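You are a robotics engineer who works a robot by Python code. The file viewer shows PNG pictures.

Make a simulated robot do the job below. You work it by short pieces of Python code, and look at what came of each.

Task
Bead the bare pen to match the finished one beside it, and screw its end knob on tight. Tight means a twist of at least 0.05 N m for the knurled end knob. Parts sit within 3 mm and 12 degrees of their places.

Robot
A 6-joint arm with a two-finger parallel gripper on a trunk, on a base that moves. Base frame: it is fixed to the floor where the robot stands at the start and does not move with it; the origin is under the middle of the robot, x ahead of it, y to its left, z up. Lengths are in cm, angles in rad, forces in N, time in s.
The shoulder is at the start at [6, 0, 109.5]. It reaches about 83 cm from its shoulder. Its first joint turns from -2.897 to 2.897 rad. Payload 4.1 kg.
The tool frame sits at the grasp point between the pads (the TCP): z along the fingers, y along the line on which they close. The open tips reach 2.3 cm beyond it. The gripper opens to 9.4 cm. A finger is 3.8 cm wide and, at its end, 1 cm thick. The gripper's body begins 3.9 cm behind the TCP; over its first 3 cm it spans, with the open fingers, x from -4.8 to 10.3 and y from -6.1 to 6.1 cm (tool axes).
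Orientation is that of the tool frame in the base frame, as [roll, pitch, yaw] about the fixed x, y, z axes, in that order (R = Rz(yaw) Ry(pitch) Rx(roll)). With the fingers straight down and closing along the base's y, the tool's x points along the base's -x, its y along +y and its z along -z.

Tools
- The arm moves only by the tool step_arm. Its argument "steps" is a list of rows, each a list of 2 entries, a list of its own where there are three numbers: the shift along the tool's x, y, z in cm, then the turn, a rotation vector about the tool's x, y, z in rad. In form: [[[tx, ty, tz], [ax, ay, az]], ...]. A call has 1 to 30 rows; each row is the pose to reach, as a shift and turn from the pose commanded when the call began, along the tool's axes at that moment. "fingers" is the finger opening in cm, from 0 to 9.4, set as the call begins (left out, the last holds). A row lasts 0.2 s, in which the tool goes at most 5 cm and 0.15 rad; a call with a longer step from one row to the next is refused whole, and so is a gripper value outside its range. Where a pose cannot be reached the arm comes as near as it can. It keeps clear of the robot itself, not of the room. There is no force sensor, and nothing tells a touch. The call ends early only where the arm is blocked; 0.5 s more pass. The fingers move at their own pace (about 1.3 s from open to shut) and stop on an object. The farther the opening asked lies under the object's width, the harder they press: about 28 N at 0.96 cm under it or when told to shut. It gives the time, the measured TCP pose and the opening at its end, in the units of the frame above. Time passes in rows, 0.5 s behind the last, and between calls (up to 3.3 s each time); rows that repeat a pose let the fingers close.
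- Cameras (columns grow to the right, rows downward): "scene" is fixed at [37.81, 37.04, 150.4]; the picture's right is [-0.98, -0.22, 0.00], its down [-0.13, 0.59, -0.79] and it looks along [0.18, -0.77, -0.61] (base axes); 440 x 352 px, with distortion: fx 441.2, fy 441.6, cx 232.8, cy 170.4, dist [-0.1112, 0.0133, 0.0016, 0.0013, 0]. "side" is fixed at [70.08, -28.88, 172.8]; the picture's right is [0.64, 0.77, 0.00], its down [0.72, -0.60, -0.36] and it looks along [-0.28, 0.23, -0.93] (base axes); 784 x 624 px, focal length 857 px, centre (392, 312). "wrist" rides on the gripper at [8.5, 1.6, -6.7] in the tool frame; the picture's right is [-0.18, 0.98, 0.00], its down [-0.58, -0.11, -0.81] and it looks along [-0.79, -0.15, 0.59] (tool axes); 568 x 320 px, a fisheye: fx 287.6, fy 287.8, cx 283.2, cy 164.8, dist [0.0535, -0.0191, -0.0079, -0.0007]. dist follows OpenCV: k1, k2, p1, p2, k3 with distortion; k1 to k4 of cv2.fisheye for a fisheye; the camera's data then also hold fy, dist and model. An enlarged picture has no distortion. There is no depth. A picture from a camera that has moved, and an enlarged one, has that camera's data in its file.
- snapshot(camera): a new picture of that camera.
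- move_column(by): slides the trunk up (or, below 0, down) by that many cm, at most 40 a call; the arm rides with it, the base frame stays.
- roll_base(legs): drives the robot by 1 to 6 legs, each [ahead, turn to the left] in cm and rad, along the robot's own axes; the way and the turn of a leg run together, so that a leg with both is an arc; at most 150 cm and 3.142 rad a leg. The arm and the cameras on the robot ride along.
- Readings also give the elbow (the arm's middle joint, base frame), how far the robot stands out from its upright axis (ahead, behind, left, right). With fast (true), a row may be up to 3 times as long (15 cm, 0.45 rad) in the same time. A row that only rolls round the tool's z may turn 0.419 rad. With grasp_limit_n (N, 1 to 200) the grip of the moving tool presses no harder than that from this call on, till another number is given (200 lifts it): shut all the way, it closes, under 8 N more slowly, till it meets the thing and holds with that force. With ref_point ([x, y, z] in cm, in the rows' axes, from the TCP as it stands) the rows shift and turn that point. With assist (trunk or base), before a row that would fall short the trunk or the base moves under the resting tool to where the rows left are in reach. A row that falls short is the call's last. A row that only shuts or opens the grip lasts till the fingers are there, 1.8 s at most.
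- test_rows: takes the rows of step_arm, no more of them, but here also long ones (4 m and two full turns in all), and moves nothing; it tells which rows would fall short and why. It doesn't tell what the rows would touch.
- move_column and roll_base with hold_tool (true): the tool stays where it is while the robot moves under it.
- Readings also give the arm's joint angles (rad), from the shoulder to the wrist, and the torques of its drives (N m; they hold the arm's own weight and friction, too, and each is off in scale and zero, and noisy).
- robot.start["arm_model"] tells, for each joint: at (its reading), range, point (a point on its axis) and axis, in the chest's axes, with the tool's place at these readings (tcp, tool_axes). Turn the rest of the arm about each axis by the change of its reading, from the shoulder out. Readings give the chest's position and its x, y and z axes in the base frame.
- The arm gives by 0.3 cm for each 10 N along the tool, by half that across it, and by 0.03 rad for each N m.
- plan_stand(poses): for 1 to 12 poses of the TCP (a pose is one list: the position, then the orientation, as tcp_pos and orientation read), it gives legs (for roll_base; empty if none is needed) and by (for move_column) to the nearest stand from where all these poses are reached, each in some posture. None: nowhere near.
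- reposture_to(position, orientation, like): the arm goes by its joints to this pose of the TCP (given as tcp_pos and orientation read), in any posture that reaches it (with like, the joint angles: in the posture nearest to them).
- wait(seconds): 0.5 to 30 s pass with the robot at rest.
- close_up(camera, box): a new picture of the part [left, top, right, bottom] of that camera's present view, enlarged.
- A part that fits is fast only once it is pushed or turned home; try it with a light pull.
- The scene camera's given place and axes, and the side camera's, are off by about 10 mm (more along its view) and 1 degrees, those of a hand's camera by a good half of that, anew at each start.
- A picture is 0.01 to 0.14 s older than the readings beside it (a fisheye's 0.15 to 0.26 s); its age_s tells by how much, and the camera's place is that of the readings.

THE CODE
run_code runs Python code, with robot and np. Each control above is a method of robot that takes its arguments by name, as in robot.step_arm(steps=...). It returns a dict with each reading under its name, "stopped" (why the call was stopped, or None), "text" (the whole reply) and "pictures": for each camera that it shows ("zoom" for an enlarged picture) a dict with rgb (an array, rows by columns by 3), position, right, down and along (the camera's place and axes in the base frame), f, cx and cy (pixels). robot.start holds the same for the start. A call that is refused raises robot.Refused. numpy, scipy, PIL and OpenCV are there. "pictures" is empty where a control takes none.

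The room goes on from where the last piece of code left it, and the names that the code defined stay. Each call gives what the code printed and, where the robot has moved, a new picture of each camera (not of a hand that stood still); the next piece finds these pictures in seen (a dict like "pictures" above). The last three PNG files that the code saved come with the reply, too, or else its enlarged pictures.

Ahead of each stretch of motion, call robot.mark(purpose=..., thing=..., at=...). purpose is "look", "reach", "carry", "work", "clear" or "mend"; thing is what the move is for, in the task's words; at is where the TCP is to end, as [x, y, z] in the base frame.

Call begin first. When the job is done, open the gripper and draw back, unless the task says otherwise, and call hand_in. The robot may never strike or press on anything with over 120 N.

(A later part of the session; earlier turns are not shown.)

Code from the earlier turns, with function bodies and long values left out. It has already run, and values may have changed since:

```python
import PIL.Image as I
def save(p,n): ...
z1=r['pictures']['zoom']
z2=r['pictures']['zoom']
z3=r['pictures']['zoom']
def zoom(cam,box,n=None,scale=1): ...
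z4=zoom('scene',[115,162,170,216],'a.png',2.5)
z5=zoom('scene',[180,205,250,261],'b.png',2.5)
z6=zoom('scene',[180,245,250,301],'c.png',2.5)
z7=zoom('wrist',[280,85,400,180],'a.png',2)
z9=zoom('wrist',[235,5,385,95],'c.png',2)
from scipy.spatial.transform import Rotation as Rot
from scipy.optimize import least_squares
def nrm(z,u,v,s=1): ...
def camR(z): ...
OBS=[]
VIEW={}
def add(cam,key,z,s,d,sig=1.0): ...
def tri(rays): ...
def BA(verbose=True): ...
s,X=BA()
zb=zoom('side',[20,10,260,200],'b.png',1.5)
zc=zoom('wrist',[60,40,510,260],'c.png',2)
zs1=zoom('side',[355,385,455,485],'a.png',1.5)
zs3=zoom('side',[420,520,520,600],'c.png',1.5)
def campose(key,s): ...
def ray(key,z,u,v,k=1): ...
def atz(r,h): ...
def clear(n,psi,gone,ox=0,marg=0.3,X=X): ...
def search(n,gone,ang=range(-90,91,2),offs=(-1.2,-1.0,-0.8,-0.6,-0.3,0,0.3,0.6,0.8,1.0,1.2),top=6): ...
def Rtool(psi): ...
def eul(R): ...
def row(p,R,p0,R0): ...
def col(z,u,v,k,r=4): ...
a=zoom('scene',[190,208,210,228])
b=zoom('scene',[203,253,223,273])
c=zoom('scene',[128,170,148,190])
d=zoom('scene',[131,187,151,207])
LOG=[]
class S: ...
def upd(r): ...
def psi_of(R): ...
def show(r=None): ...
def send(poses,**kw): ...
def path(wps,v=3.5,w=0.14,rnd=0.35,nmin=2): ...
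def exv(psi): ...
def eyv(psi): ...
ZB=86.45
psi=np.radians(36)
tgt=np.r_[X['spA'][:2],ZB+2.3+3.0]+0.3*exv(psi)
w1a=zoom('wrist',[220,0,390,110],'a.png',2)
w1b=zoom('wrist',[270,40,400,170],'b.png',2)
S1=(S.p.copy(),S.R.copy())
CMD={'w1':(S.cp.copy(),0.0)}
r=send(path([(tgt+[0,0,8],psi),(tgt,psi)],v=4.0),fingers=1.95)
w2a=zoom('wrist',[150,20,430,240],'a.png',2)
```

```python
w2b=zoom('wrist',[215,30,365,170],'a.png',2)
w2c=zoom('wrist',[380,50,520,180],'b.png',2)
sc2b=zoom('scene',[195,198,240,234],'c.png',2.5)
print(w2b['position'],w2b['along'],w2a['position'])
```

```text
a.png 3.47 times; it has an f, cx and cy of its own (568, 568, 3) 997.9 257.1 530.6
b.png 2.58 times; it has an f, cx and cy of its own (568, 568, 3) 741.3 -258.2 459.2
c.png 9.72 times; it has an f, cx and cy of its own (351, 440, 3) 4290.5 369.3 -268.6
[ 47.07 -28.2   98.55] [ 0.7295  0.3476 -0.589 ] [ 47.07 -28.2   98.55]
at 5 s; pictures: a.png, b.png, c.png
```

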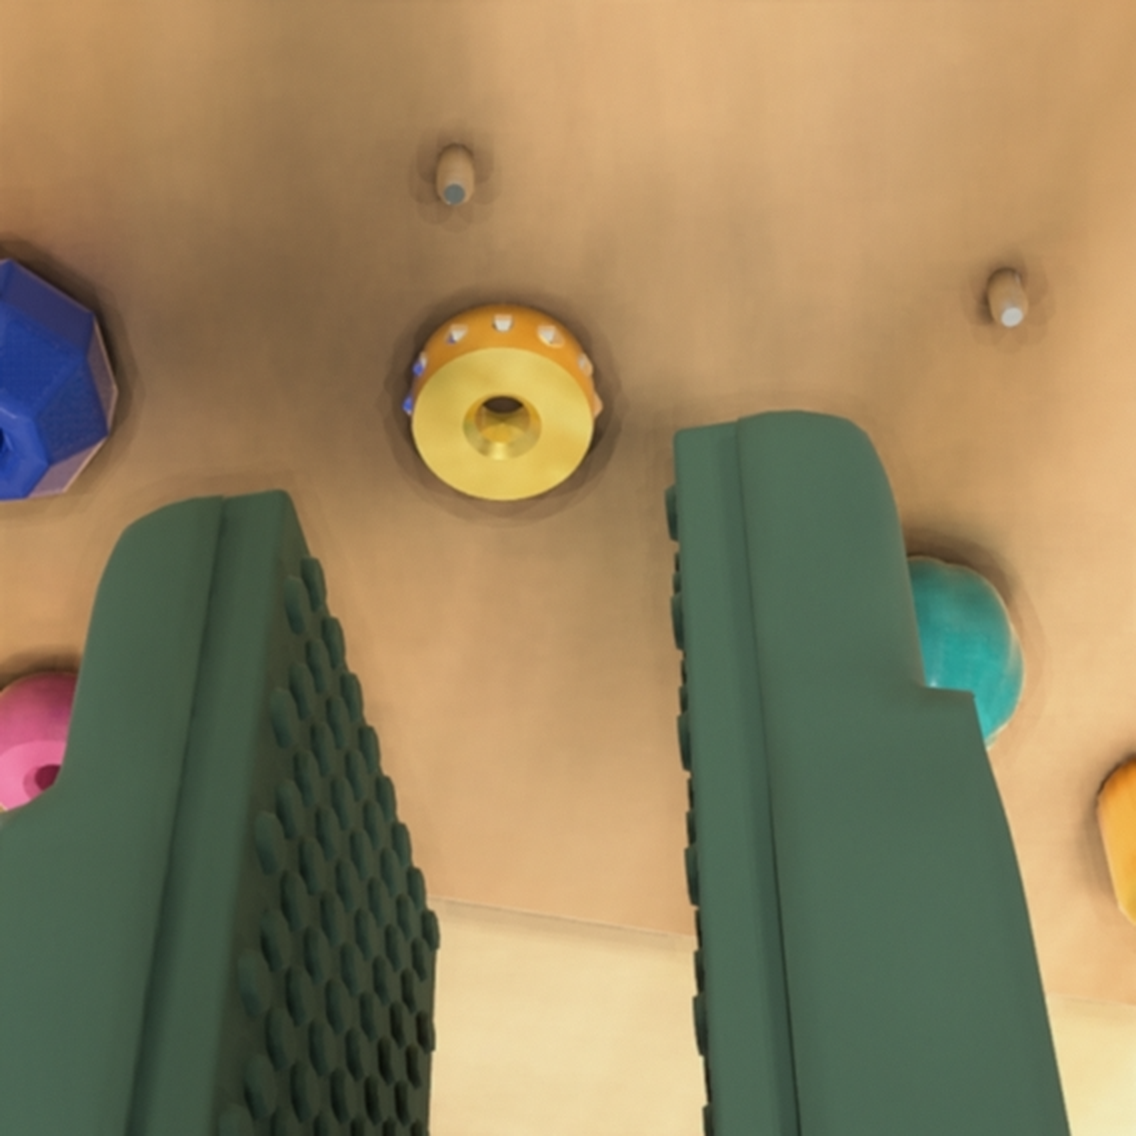

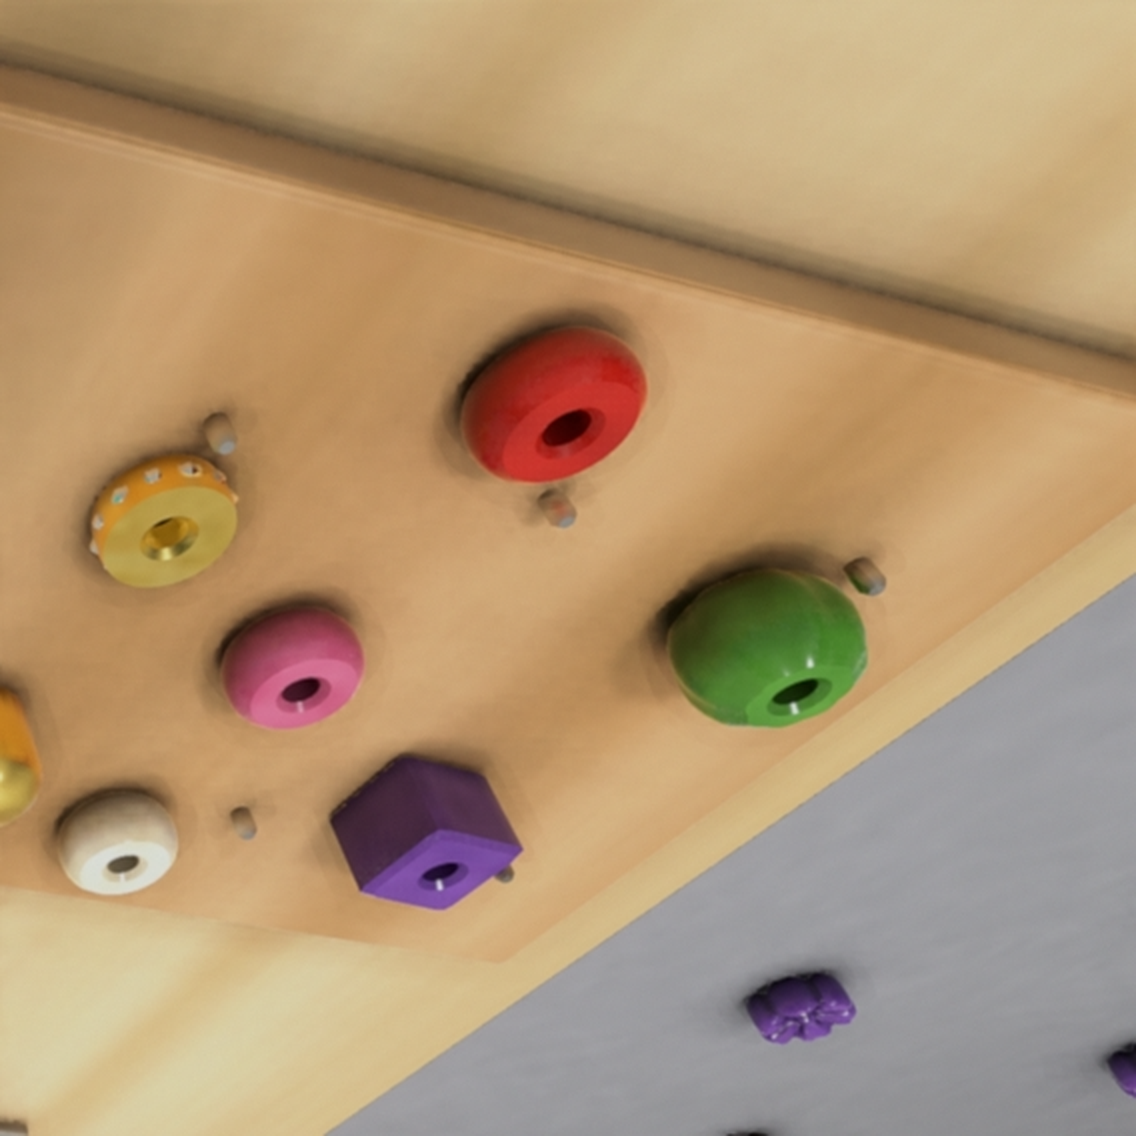

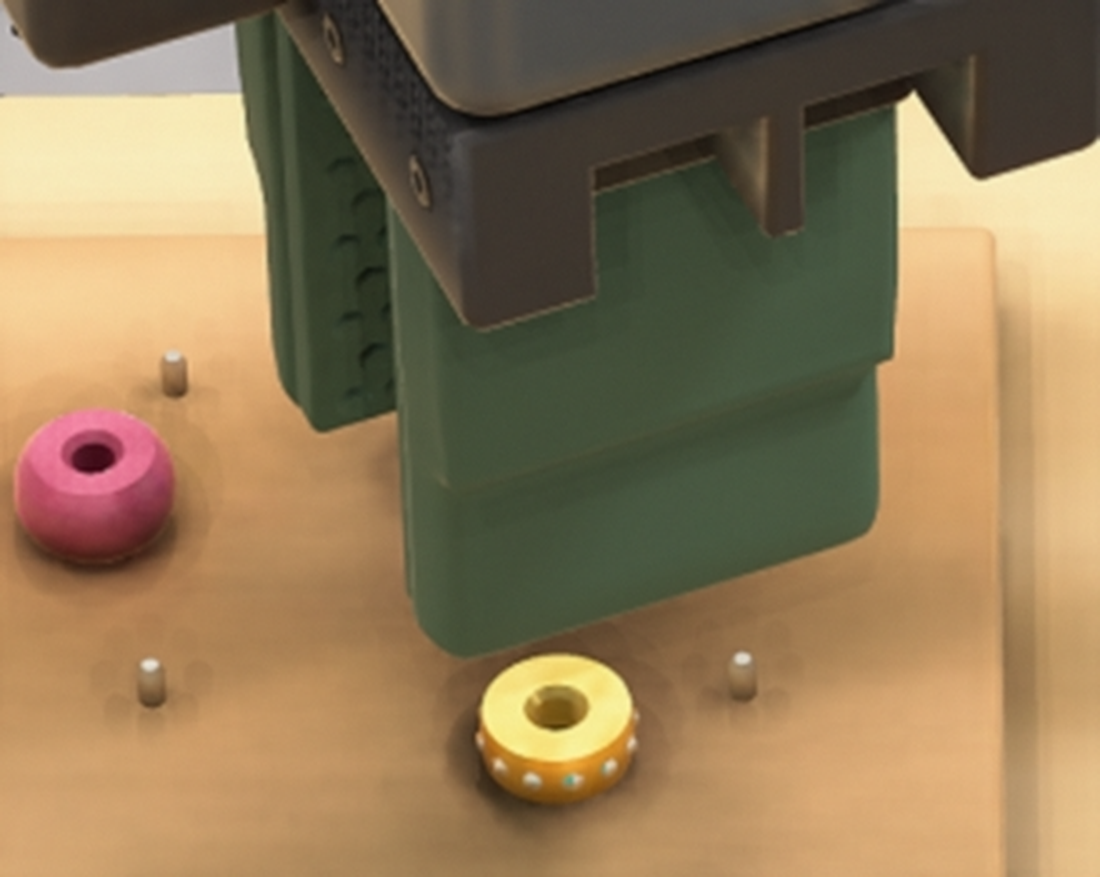

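```python
st=robot.start
Rt0=Rot.from_euler('xyz',st['orientation']).as_matrix()
RM0=Rt0.T@camR(st['pictures']['wrist']); PM0=np.array([8.5,1.6,-6.7])
print(RM0.round(3),(S.R.T@camR(w2b)).round(3))
def toolprior(z,p,R):
    return dict(p=(np.array(p)+(np.array(z['position'])-R@PM0))/2,R=R)
TOOL={'w0':dict(toolprior(z9,st['tcp_pos'],Rt0),gap=9.4),'w1':dict(toolprior(w1a,*S1),gap=9.4),'w2':dict(toolprior(w2b,S.p,S.R),gap=1.94)}
CMD['w2']=(S.cp.copy(),S.cpsi)
add('wrist','w2',w2a,2,dict(R0=(197.5,218),L0=(210,520),blue=(265,410)),0.7)
add('wrist','w2',w2b,2,dict(R1=(454,194),R2=(1012,316),spA=(502,426)),1)
add('wrist','w2',w2c,2,dict(R3=(227,447),R4=(567,521),R5=(878,588),L4=(248,833),spB=(168,539),red=(571,434),pinkB=(304,694),white=(124,867),cube=(444,877),green=(802,697)),1)
add('scene','scene',sc2b,2.5,dict(L0=(173,355),L1=(150,664),R1=(742,657),pinkA=(92,451),spA=(556,707)),1)
TOBS=[]
def addt(cam,key,z,s,d,sig=2.):
    for n,(u,v) in d.items(): TOBS.append((cam,key,n,nrm(z,u,v,s),sig/z['f']))
addt('wrist','w2',w2b,2,{'N-':(287,490),'N+':(674,432)},1.5); addt('wrist','w2',w2b,2,{'F-':(432,928)},5)
addt('scene','w2',sc2b,2.5,{'F-':(320,433)},1.5)
addt('wrist','w0',zc,2,{'N-':(321,481),'N+':(813,407)},0.8);addt('wrist','w0',zc,2,{'F-':(396,597),'F+':(786,541)},1.5)
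addt('side','w0',zb,1.5,{'F+':(1060,467),'F-':(480,856)},2)
def rv(v): return Rot.from_rotvec(v).as_matrix()
class M: pass
def BA2(verbose=True):
    names=sorted({o[2] for o in OBS}); keys=list(TOOL)
    def unpack(x):
        C={}
        for i,c in enumerate(['scene','side']):
            V=VIEW[c];C[c]=(V['p']+V['R']@x[6*i:6*i+3],V['R']@rv(x[6*i+3:6*i+6]))
        pm=PM0+x[12:15];Rm=RM0@rv(x[15:18]);f=x[18:21]
        T={}
        for i,k in enumerate(keys):
            d=x[21+6*i:27+6*i];T[k]=(TOOL[k]['p']+d[:3],rv(d[3:])@TOOL[k]['R']);C[k]=(T[k][0]+T[k][1]@pm,T[k][1]@Rm)
        return C,T,pm,Rm,f,dict(zip(names,x[21+6*len(keys):].reshape(-1,3)))
    def res(x):
        C,T,pm,Rm,f,Y=unpack(x);r=[]
        for c,k,n,xy,s in OBS:
            q=C[k][1].T@(Y[n]-C[k][0]); r+=list((q[:2]/q[2]-xy)/s)
        for c,k,n,xy,s in TOBS:
            t=np.array([(1.8+f[0])*(1 if n[0]=='N' else -1),(TOOL[k]['gap']/2+f[1])*(1 if n[1]=='+' else -1),2.3+f[2]])
            cc=C[k if c=='wrist' else c];q=cc[1].T@(T[k][0]+T[k][1]@t-cc[0]); r+=list((q[:2]/q[2]-xy)/s)
        for i in range(2): r+=list(x[6*i:6*i+3]/[.6,.6,1.])+list(x[6*i+3:6*i+6]/.012)
        r+=list(x[12:15]/.4)+list(x[15:18]/.008)+list(f/[.15,.06,.04])
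        for i,k in enumerate(keys): r+=list(x[21+6*i:24+6*i]/.07)+list(x[24+6*i:27+6*i]/.002)
        pz=[Y[n][2] for n in names if n[0] in 'LR']
        r+=list((np.array(pz)-np.mean(pz))/0.01)+list((Y['tip'][:2]-Y['rodbase'][:2])/0.02)
        return np.array(r)
    s=least_squares(res,np.r_[np.zeros(21+6*len(keys)),np.ravel([X[n] for n in names])])
    M.C,M.T,M.pm,M.Rm,M.f,Y=unpack(s.x);M.s=s;M.Y=Y
    if verbose:
        print('rms',np.sqrt(np.mean(s.fun**2)),'max',np.abs(s.fun).max());print(s.x[:18].reshape(3,6).round(3),M.f.round(3))
        print('tool res',s.fun[2*len(OBS):2*len(OBS)+2*len(TOBS)].round(1))
        for k in keys: print(k,M.T[k][0].round(2),'prior',TOOL[k]['p'].round(2),'cmd',CMD[k][0].round(2) if k in CMD else None,'rot err',Rot.from_matrix(M.T[k][1]@Rtool(CMD[k][1] if k in CMD else 0).T).as_rotvec().round(4))
        for n in names: print(n,Y[n].round(2),end='; ')
    return Y
Y=BA2()
```

```text
[[-0.182 -0.583 -0.792]
 [ 0.983 -0.109 -0.146]
 [-0.002 -0.805  0.593]] [[-0.186 -0.581 -0.793]
 [ 0.983 -0.111 -0.149]
 [-0.002 -0.807  0.591]]
rms 0.3930842038648252 max 2.171458216870507
[[-0.161  0.061  0.079 -0.004  0.     0.013]
 [-0.264  0.046 -0.038  0.002 -0.002 -0.002]
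 [-0.298 -0.145  0.294  0.002 -0.006 -0.008]] [ 0.042  0.067 -0.003]
tool res [-0.7  0.5  0.3  0.4  0.2  0.6  0.3  0.6  0.2 -0.7  0.2 -0.6  0.3 -2.2
 -0.6  1.8 -0.6  0.9  0.4 -0.9]
w0 [ 34.93 -20.26 125.6 ] prior [ 34.95 -20.28 125.57] cmd None rot err [-0.0016  0.0009 -0.0002]
w1 [ 44.8  -20.24 125.62] prior [ 44.75 -20.25 125.68] cmd [ 44.74 -20.25 125.68] rot err [-0.0015 -0.0007 -0.0001]
w2 [ 54.88 -24.53  91.94] prior [ 54.91 -24.51  91.91] cmd [ 54.77 -24.57  91.75] rot err [ 0.0022 -0.0022  0.0001]
L0 [ 59.51 -28.26  86.41]; L1 [ 58.7  -24.57  86.41]; L2 [ 57.87 -20.86  86.41]; L3 [ 57.05 -17.16  86.41]; L4 [ 56.22 -13.48  86.41]; L5 [55.4  -9.79 86.41]; R0 [ 54.65 -29.32  86.41]; R1 [ 53.84 -25.64  86.41]; R2 [ 53.01 -21.93  86.41]; R3 [ 52.18 -18.24  86.41]; R4 [ 51.36 -14.56  86.41]; R5 [ 50.53 -10.87  86.41]; blue [ 56.25 -27.95  87.38]; cube [ 55.09 -11.91  87.35]; green [ 51.42 -11.48  87.45]; pinkA [ 59.73 -26.54  86.83]; pinkB [ 53.95 -15.35  86.83]; red [ 50.57 -15.94  86.84]; rodbase [ 67.2  -13.17  94.25]; spA [ 55.2  -24.66  86.53]; spB [ 53.17 -18.    86.53]; teal [ 55.65 -20.9   87.4 ]; tip [ 67.19 -13.17 102.29]; white [ 57.05 -14.85  86.83];
at 5 s; pictures: none, as the robot has not moved
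```

```python
def wray(key,z,u,v,k=1):
    p,R=M.C[key]; return p,R@np.r_[nrm(z,u,v,k),1]
X.update(Y)
kn=tri([wray('scene',z5,366,699,2.5),wray('side',zs1,485,645,1.5),wray('w0',z9,625,690,2),wray('w1',w1a,619,307,2),wray('w2',w2a,871,620,2)]);print('knob',kn)
X['knob']=kn.copy()
print('sample',tri([wray('scene',z4,441,116,2.5),wray('side',zs3,590,378,1.5),wray('w0',z7,358,935,2),wray('w1',w1b,362,850,2)]))
print('corner',tri([wray('scene',z5,204,46,2.5),wray('side',z2,304,624),wray('w2',w2a,99,574,2)]))
# spacer's bottom rim gives the board's height
print('spA rim', atz(wray('w2',w2b,507,305,2),86.03)-X['spA'],np.linalg.norm((atz(wray('w2',w2b,507,305,2),86.03)-X['spA'])[:2]),np.linalg.norm((atz(wray('w2',w2b,505,348,2),X['spA'][2])-X['spA'])[:2]))
ZB=86.03
OFF=M.T['w2'][0]-S.cp;print(OFF)
tgt=np.r_[X['spA'][:2],ZB+2.3+0.13]+0.3*exv(psi)
robot.mark(purpose='reach',thing='first gold spacer bead',at=[float(v) for v in tgt])
g=tgt-OFF
r=send(path([(g+[0,0,1.5],psi),(g,psi)],v=1.2));show()
w3=zoom('wrist',[200,40,380,220],'a.png',2)
sc3=zoom('scene',[195,205,245,245],'b.png',2.5)
```

```text
knob [ 56.38874959 -17.6830027   86.97766947]
sample [ 68.73623557 -20.16750297 102.6870011 ]
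corner [ 62.06497837 -29.74682843  85.9597051 ]
spA rim [-0.5705129  -0.2389792  -0.49837129] 0.6185434746979408 0.6194310707295807
[0.11286478 0.04032334 0.18578389]
t 6.2 tcp [54.91, -24.84, 88.25] ori [3.14, 0.003, -2.513] gap 1.87 stop None 
  cmd [ 54.84 -24.87  88.27] 36.0 q [0.569, 0.712, 0.0, 1.785, 0.007, 0.646, -1.203] tau [0.39, -16.28, 0.02, -4.85, -0.14, 0.03, 0.04]
a.png 2.89 times; it has an f, cx and cy of its own (568, 568, 3) 832.6 260.9 398.2
b.png 8.71 times; it has an f, cx and cy of its own (351, 440, 3) 3844.3 332.1 -301.2
at 6 s; pictures: scene, wrist, side, a.png, b.png
```

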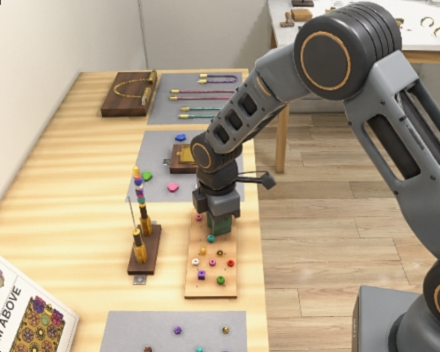

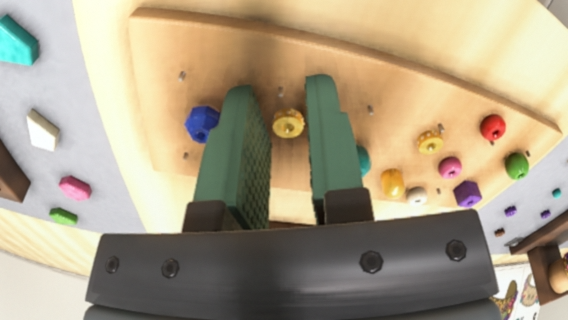

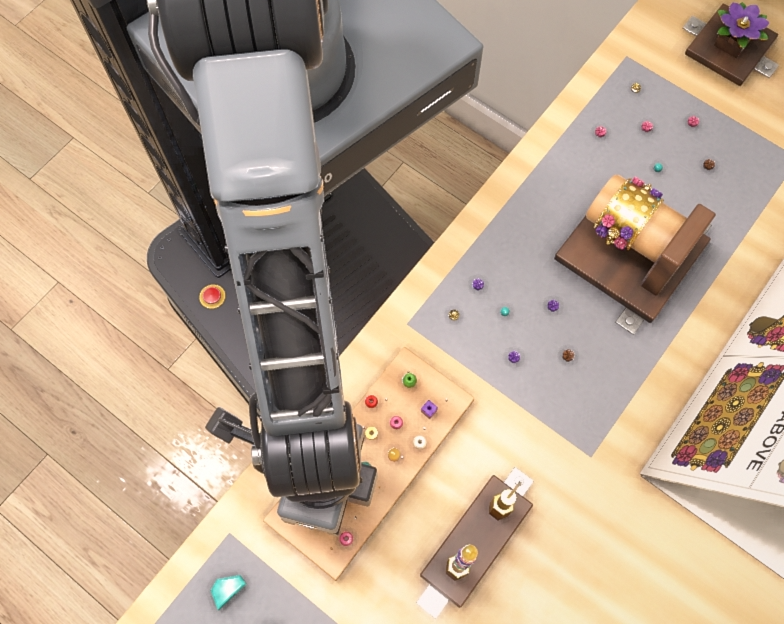

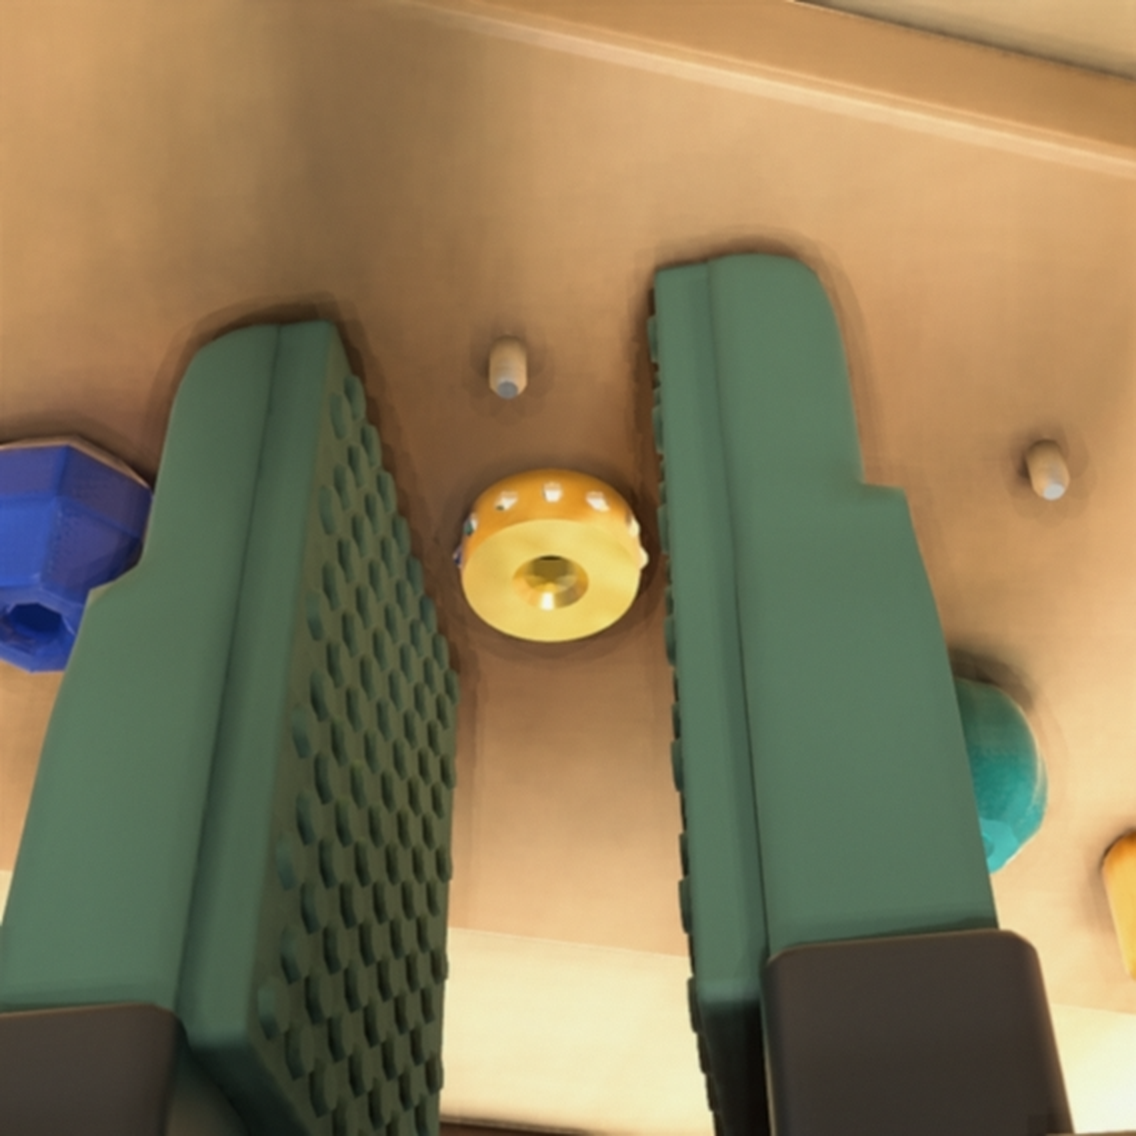

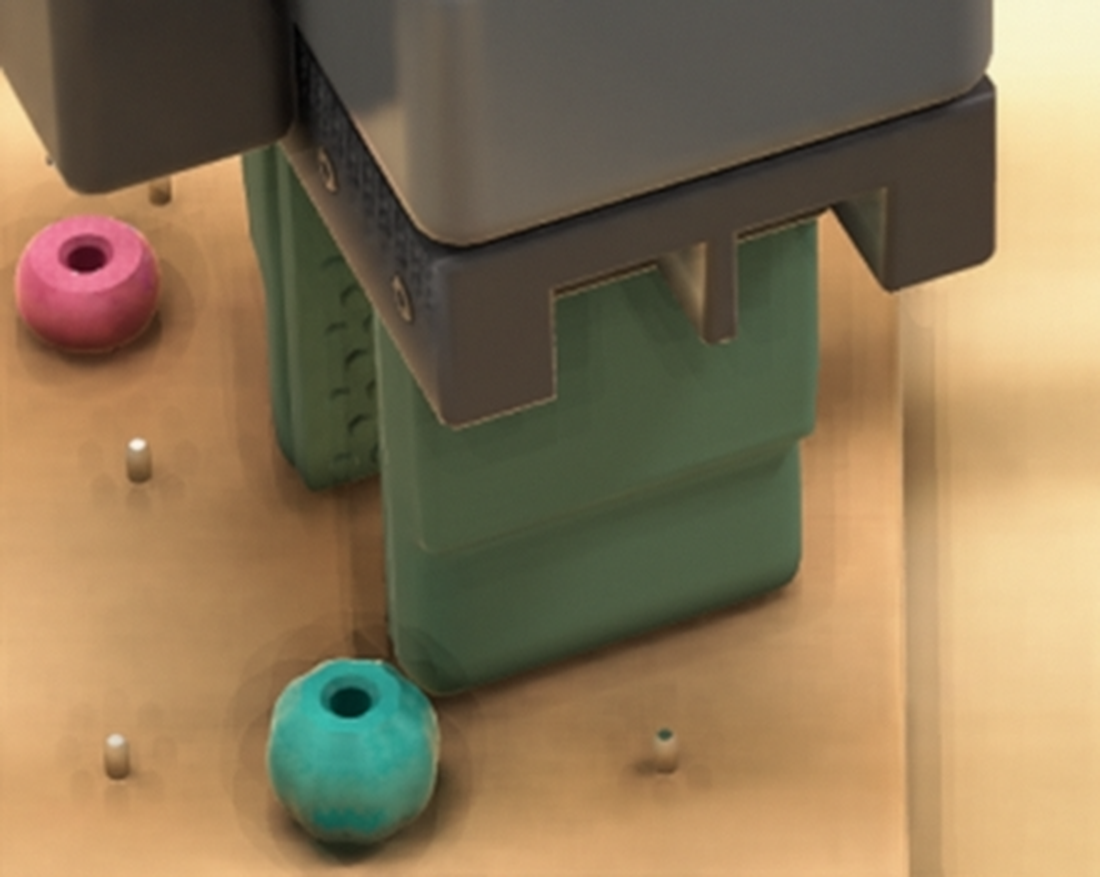

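```python
def locate(obs,p0=None,R0=None,sp=0.15,sr=0.003,sobs=()):
    """obs: (zoom,scale,{name or xyz:(u,v)}) of the wrist camera; sobs: (zoom,scale,tool point,(u,v)) of the scene camera"""
    p0=S.cp+OFF if p0 is None else p0; R0=Rtool(S.cpsi) if R0 is None else R0
    def res(x):
        p=p0+x[:3];R=rv(x[3:])@R0;cp=p+R@M.pm;cR=R@M.Rm;r=[]
        for z,k,d in obs:
            for n,(u,v) in d.items():
                q=cR.T@(X[n]-cp);r+=list((q[:2]/q[2]-nrm(z,u,v,k))*z['f']/1.0)
        for z,k,t,(u,v) in sobs:
            q=M.C['scene'][1].T@(p+R@t-M.C['scene'][0]);r+=list((q[:2]/q[2]-nrm(z,u,v,k))*z['f']/1.2)
        return np.r_[r,x[:3]/sp,x[3:]/sr]
    s=least_squares(res,np.zeros(6));p=p0+s.x[:3];R=rv(s.x[3:])@R0
    print('tool',p.round(3),'minus cmd',(p-S.cp).round(3),'rot',s.x[3:].round(4),'res',s.fun[:-6].round(1))
    return p,R
def fcorner(n,gap): return np.array([(1.8+M.f[0])*(1 if n[0]=='N' else -1),(gap/2+M.f[1])*(1 if n[1]=='+' else -1),2.3+M.f[2]])
def tray(z,u,v,k): return M.pm,M.Rm@np.r_[nrm(z,u,v,k),1]
p3,R3=locate([(w3,2,dict(R1=(507,389),R2=(1053,491),spA=(551,581),blue=(36,624)))],sobs=[(sc3,2.5,fcorner('F-',1.94),(316,491))])
print('tips above board',p3[2]-2.3-ZB,'bead in tool',R3.T@(X['spA']-p3))
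w3b=zoom('wrist',[400,100,545,215],'a.png',2)
```

```text
tool [ 54.923 -24.864  88.431] minus cmd [0.082 0.008 0.157] rot [ 0.0004  0.0007 -0.0001] res [ 0.2  0.2 -0.1 -0.2 -0.1  1.  -0.6 -0.3 -0.9 -1.4]
tips above board 0.10119427663042302 bead in tool [-0.34492274  0.00675259  1.90271043]
a.png 2.38 times; it has an f, cx and cy of its own (568, 568, 3) 683.1 -291.4 308.5
at 6 s; pictures: a.png
```

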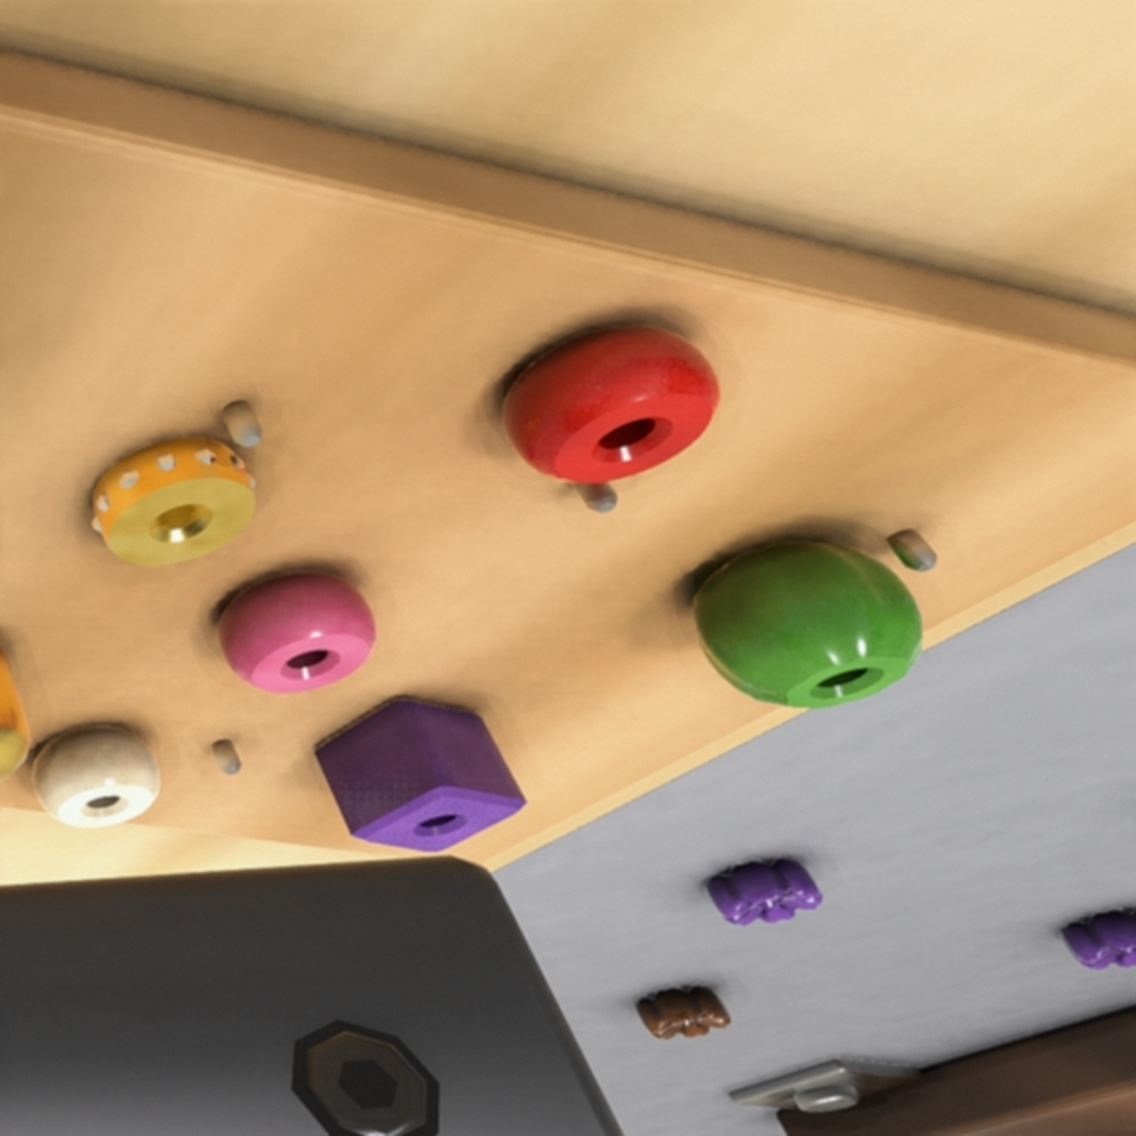

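```python
r=send([(S.cp.copy(),S.cpsi)],fingers=0,grasp_limit_n=10);show()
w4=zoom('wrist',[240,80,340,180],'a.png',2)
def inhand(z,u,v,k,zt):
    p,d=tray(z,u,v,k);return p+d*(zt-p[2])/d[2]
```

```text
t 7.3 tcp [54.91, -24.85, 88.25] ori [3.14, 0.003, -2.513] gap 1.25 stop None 
  cmd [ 54.84 -24.87  88.27] 36.0 q [0.569, 0.712, 0.0, 1.785, 0.005, 0.644, -1.201] tau [0.37, -16.22, -0.09, -5.06, -0.06, 0.15, -0.02]
a.png 5.49 times; it has an f, cx and cy of its own (568, 568, 3) 1579.3 244.6 482.8
at 7 s; pictures: scene, wrist, side, a.png
```

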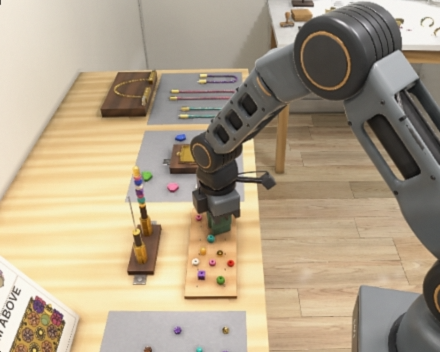

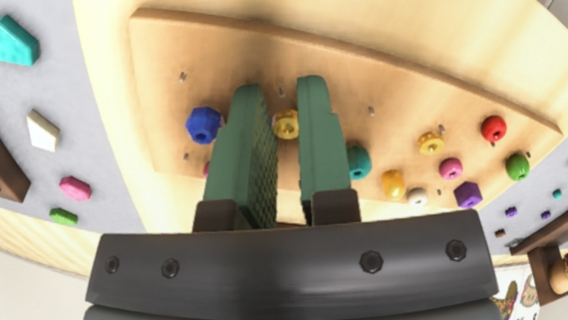

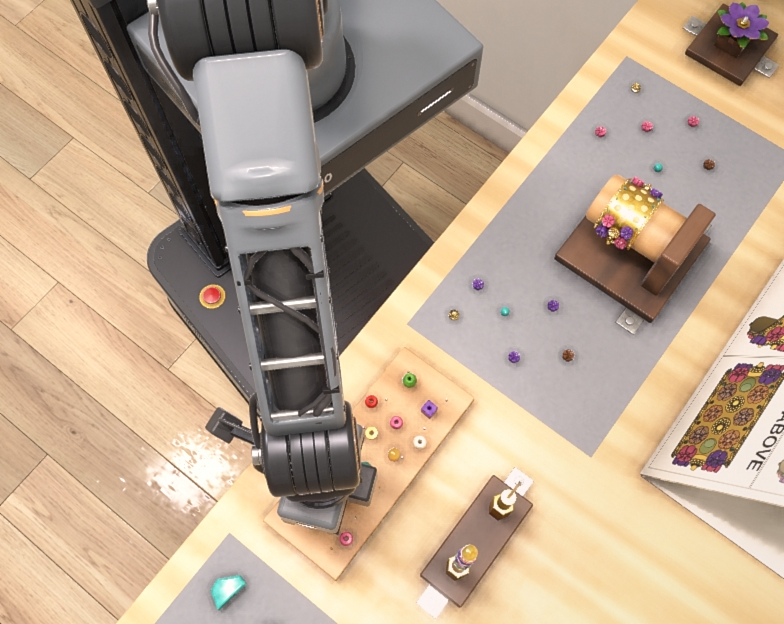

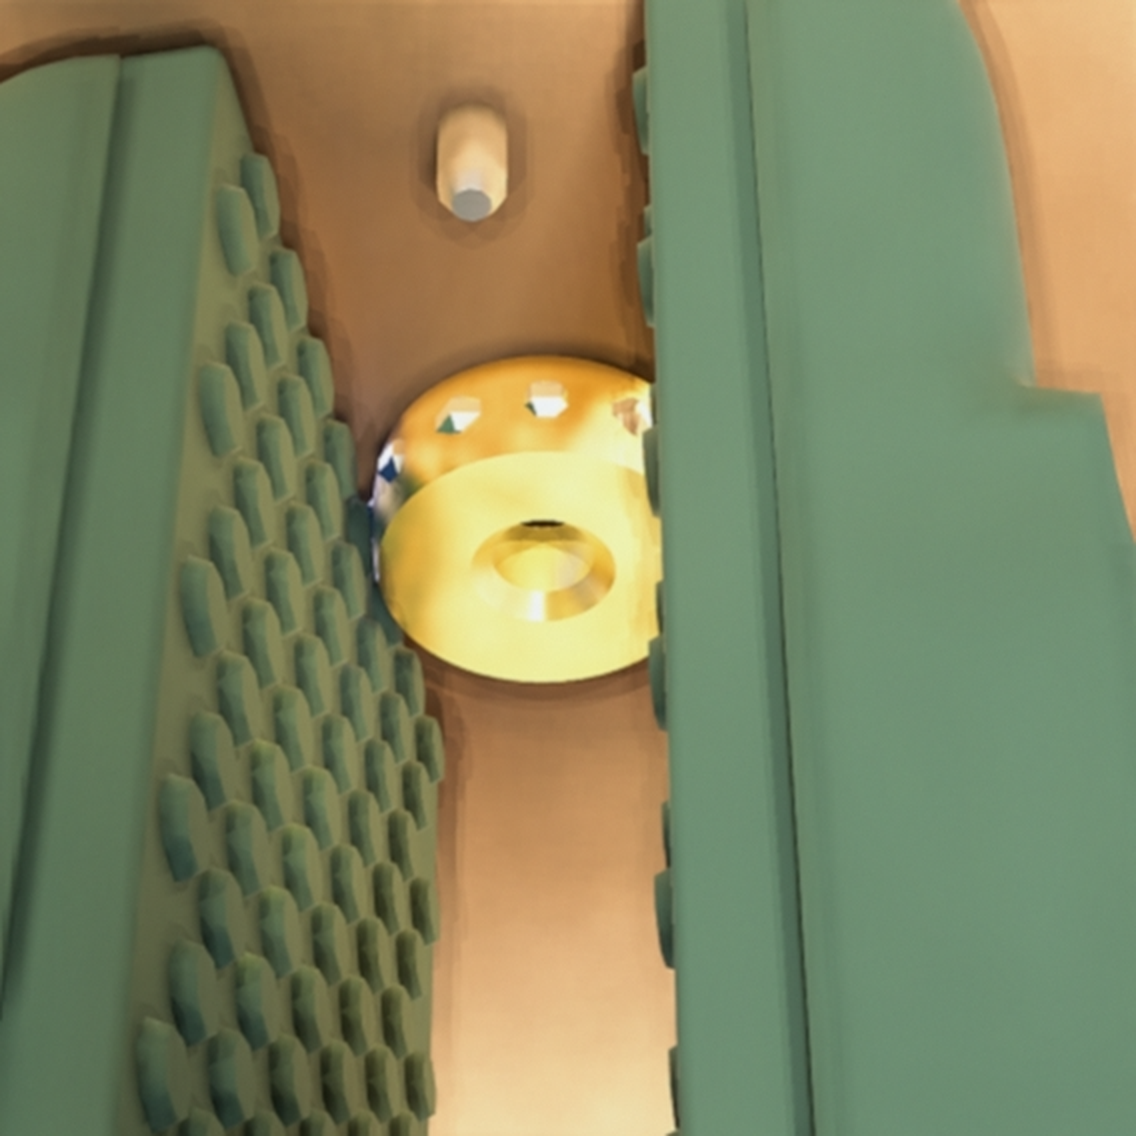

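```python
p4,R4=locate([(w4,2,dict(R1=(472,204)))],p0=p3,R0=R3,sp=0.05,sr=0.002)
B=inhand(w4,543,570,2,1.90);print('bead top in tool',B)
OFF=p3-S.cp
def over_rod(B,h,psi,clear): # TCP for the bead's bottom 'clear' above the tip
    return X['tip']+[0,0,clear+h]-Rtool(psi)@B
tgt=over_rod(B,0.5,psi,1.0)
robot.mark(purpose='carry',thing='first gold spacer bead',at=[float(v) for v in over_rod(B,0.5,psi,-3.5)])
def carry(tgt,psi2,**kw):
    g=tgt-OFF;a=S.cp.copy();p1=S.cpsi
    m=a+(g-a)*0.3;m[2]=g[2]+0.6
    e=g+[0,0,0.6];e[:2]+=(a-g)[:2]*0.06
    return send(path([(a+[0,0,5],p1),(m,p1+(psi2-p1)*.5),(e,psi2),(g,psi2)],v=3.2),**kw)
r=carry(tgt,psi);show()
w5=zoom('wrist',[200,0,380,180],'a.png',2)
sc5=zoom('scene',[100,165,170,221],'b.png',2.5)
```

```text
tool [ 54.914 -24.905  88.41 ] minus cmd [ 0.072 -0.033  0.135] rot [-0.0001 -0.      0.0001] res [-0.1 -0.1]
bead top in tool [-0.39063398 -0.00585331  1.9       ]
t 10.2 tcp [66.83, -13.19, 105.46] ori [3.14, 0.002, -2.513] gap 1.25 stop None 
  cmd [ 66.79 -13.4  105.53] 36.0 q [0.257, 0.586, 0.0, 1.398, 0.002, 1.155, -0.887] tau [0.42, -17.41, -0.01, -6.89, 0.02, 0.04, -0.04]
a.png 2.76 times; it has an f, cx and cy of its own (568, 568, 3) 793.6 260.7 523.3
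b.png 6.15 times; it has an f, cx and cy of its own (351, 440, 3) 2714.8 827.3 35.0
at 10 s; pictures: scene, wrist, side, a.png, b.png
```

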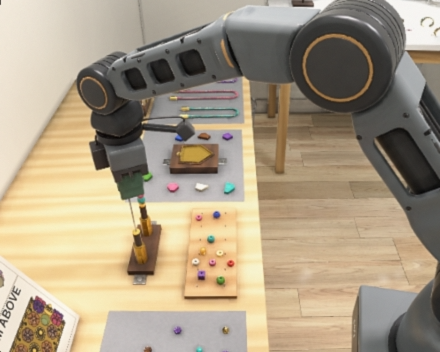

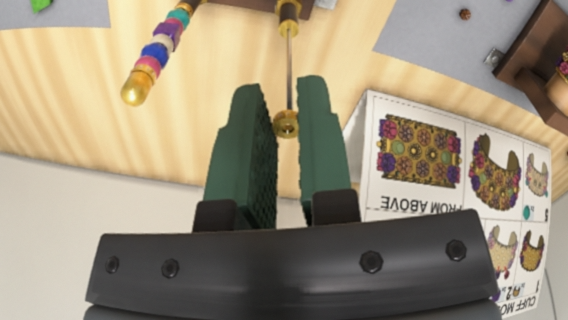

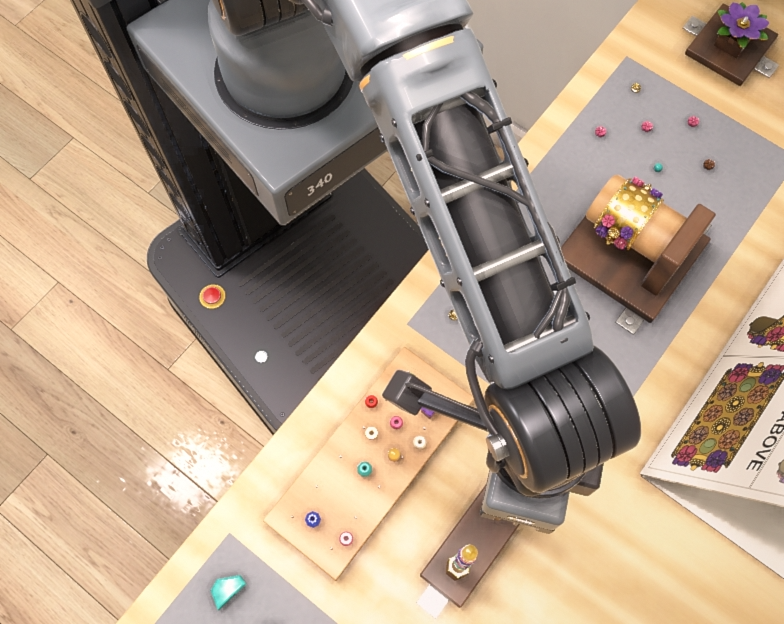

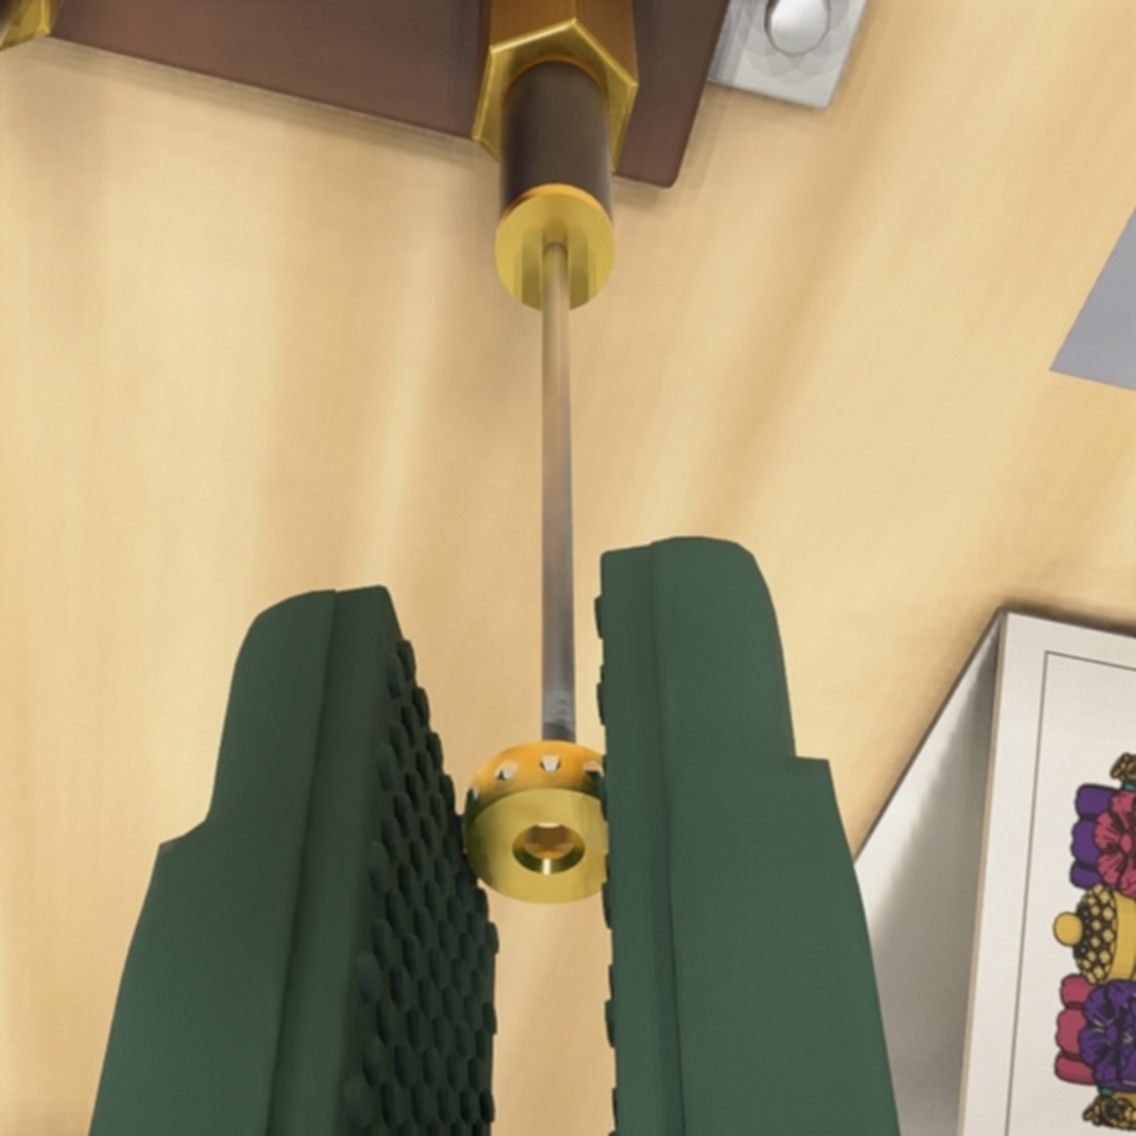

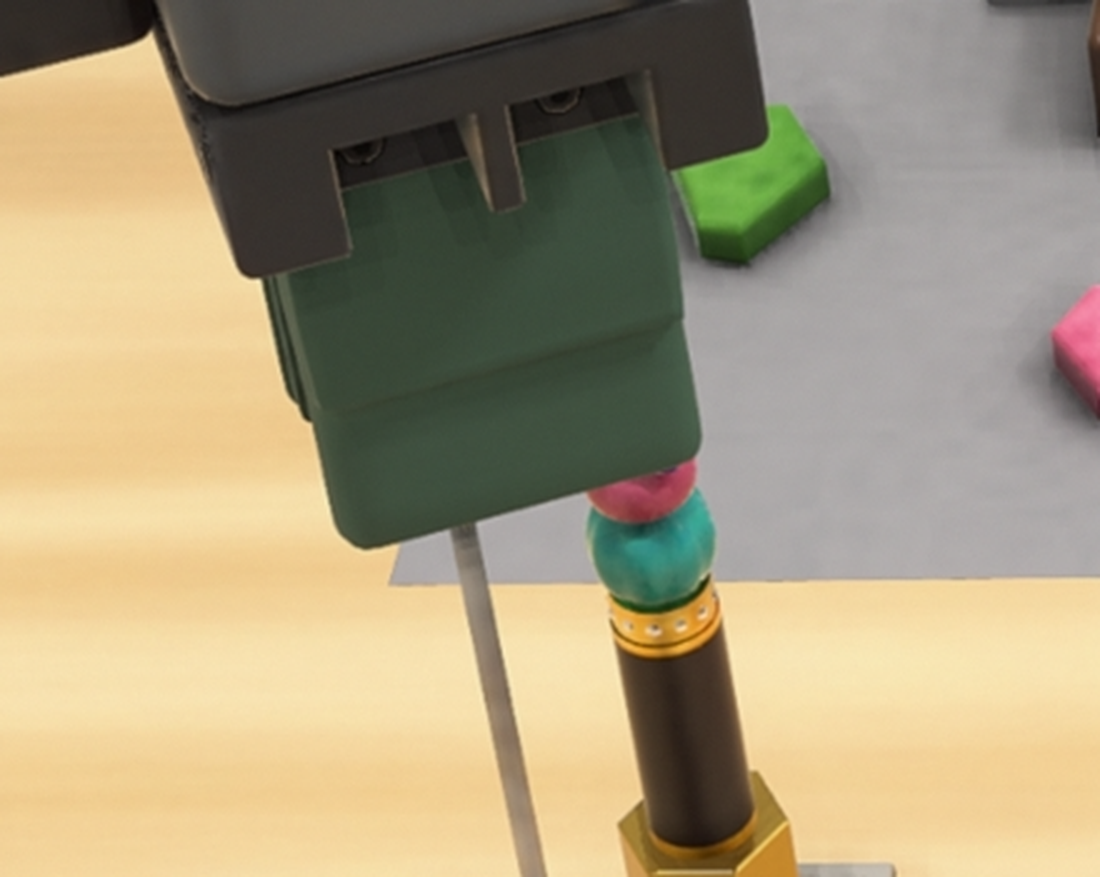

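```python
X['bolt']=tri([wray('side',z3,545,82),wray('w0',z7,772,213,2),wray('w1',w1b,796,147,2),wray('scene',z1,206,320)])
X['mat']=tri([wray('side',st['pictures']['side'],591.5,456),wray('w0',z7,1090,254,2),wray('w1',w1b,1123,197,2)])
X['mat2']=tri([wray('scene',z4,258,658,2.5),wray('w1',w1a,350,949,2),wray('w0',zc,556,559,2)])
X['sknob']=np.array([68.736,-20.168,102.687])
print(X['bolt'],X['mat'],X['mat2'])
w5b=zoom('wrist',[90,0,210,120],'a.png',2)
w5c=zoom('wrist',[260,85,320,145],'b.png',2)
def greenmask(z):
    a=z['rgb'].astype(float);R_,G_,B_=a[...,0],a[...,1],a[...,2]
    return (G_>R_*1.08)&(G_>B_*1.1)&(G_<150)&(G_<R_*1.7)&(G_<B_*1.8)
I.fromarray((greenmask(sc5)*255).astype('uint8')).resize((1100,877),0).save('c.png')
```

```text
[66.38251862 -9.48477645 85.57904552] [69.22522799 -2.05687635 85.20241864] [ 77.99388727 -29.34805428  85.09090501]
a.png 3.16 times; it has an f, cx and cy of its own (568, 568, 3) 910.0 805.2 699.5
b.png 7.37 times; it has an f, cx and cy of its own (568, 568, 3) 2118.9 232.2 658.2
at 10 s; pictures: a.png, b.png, c.png
```

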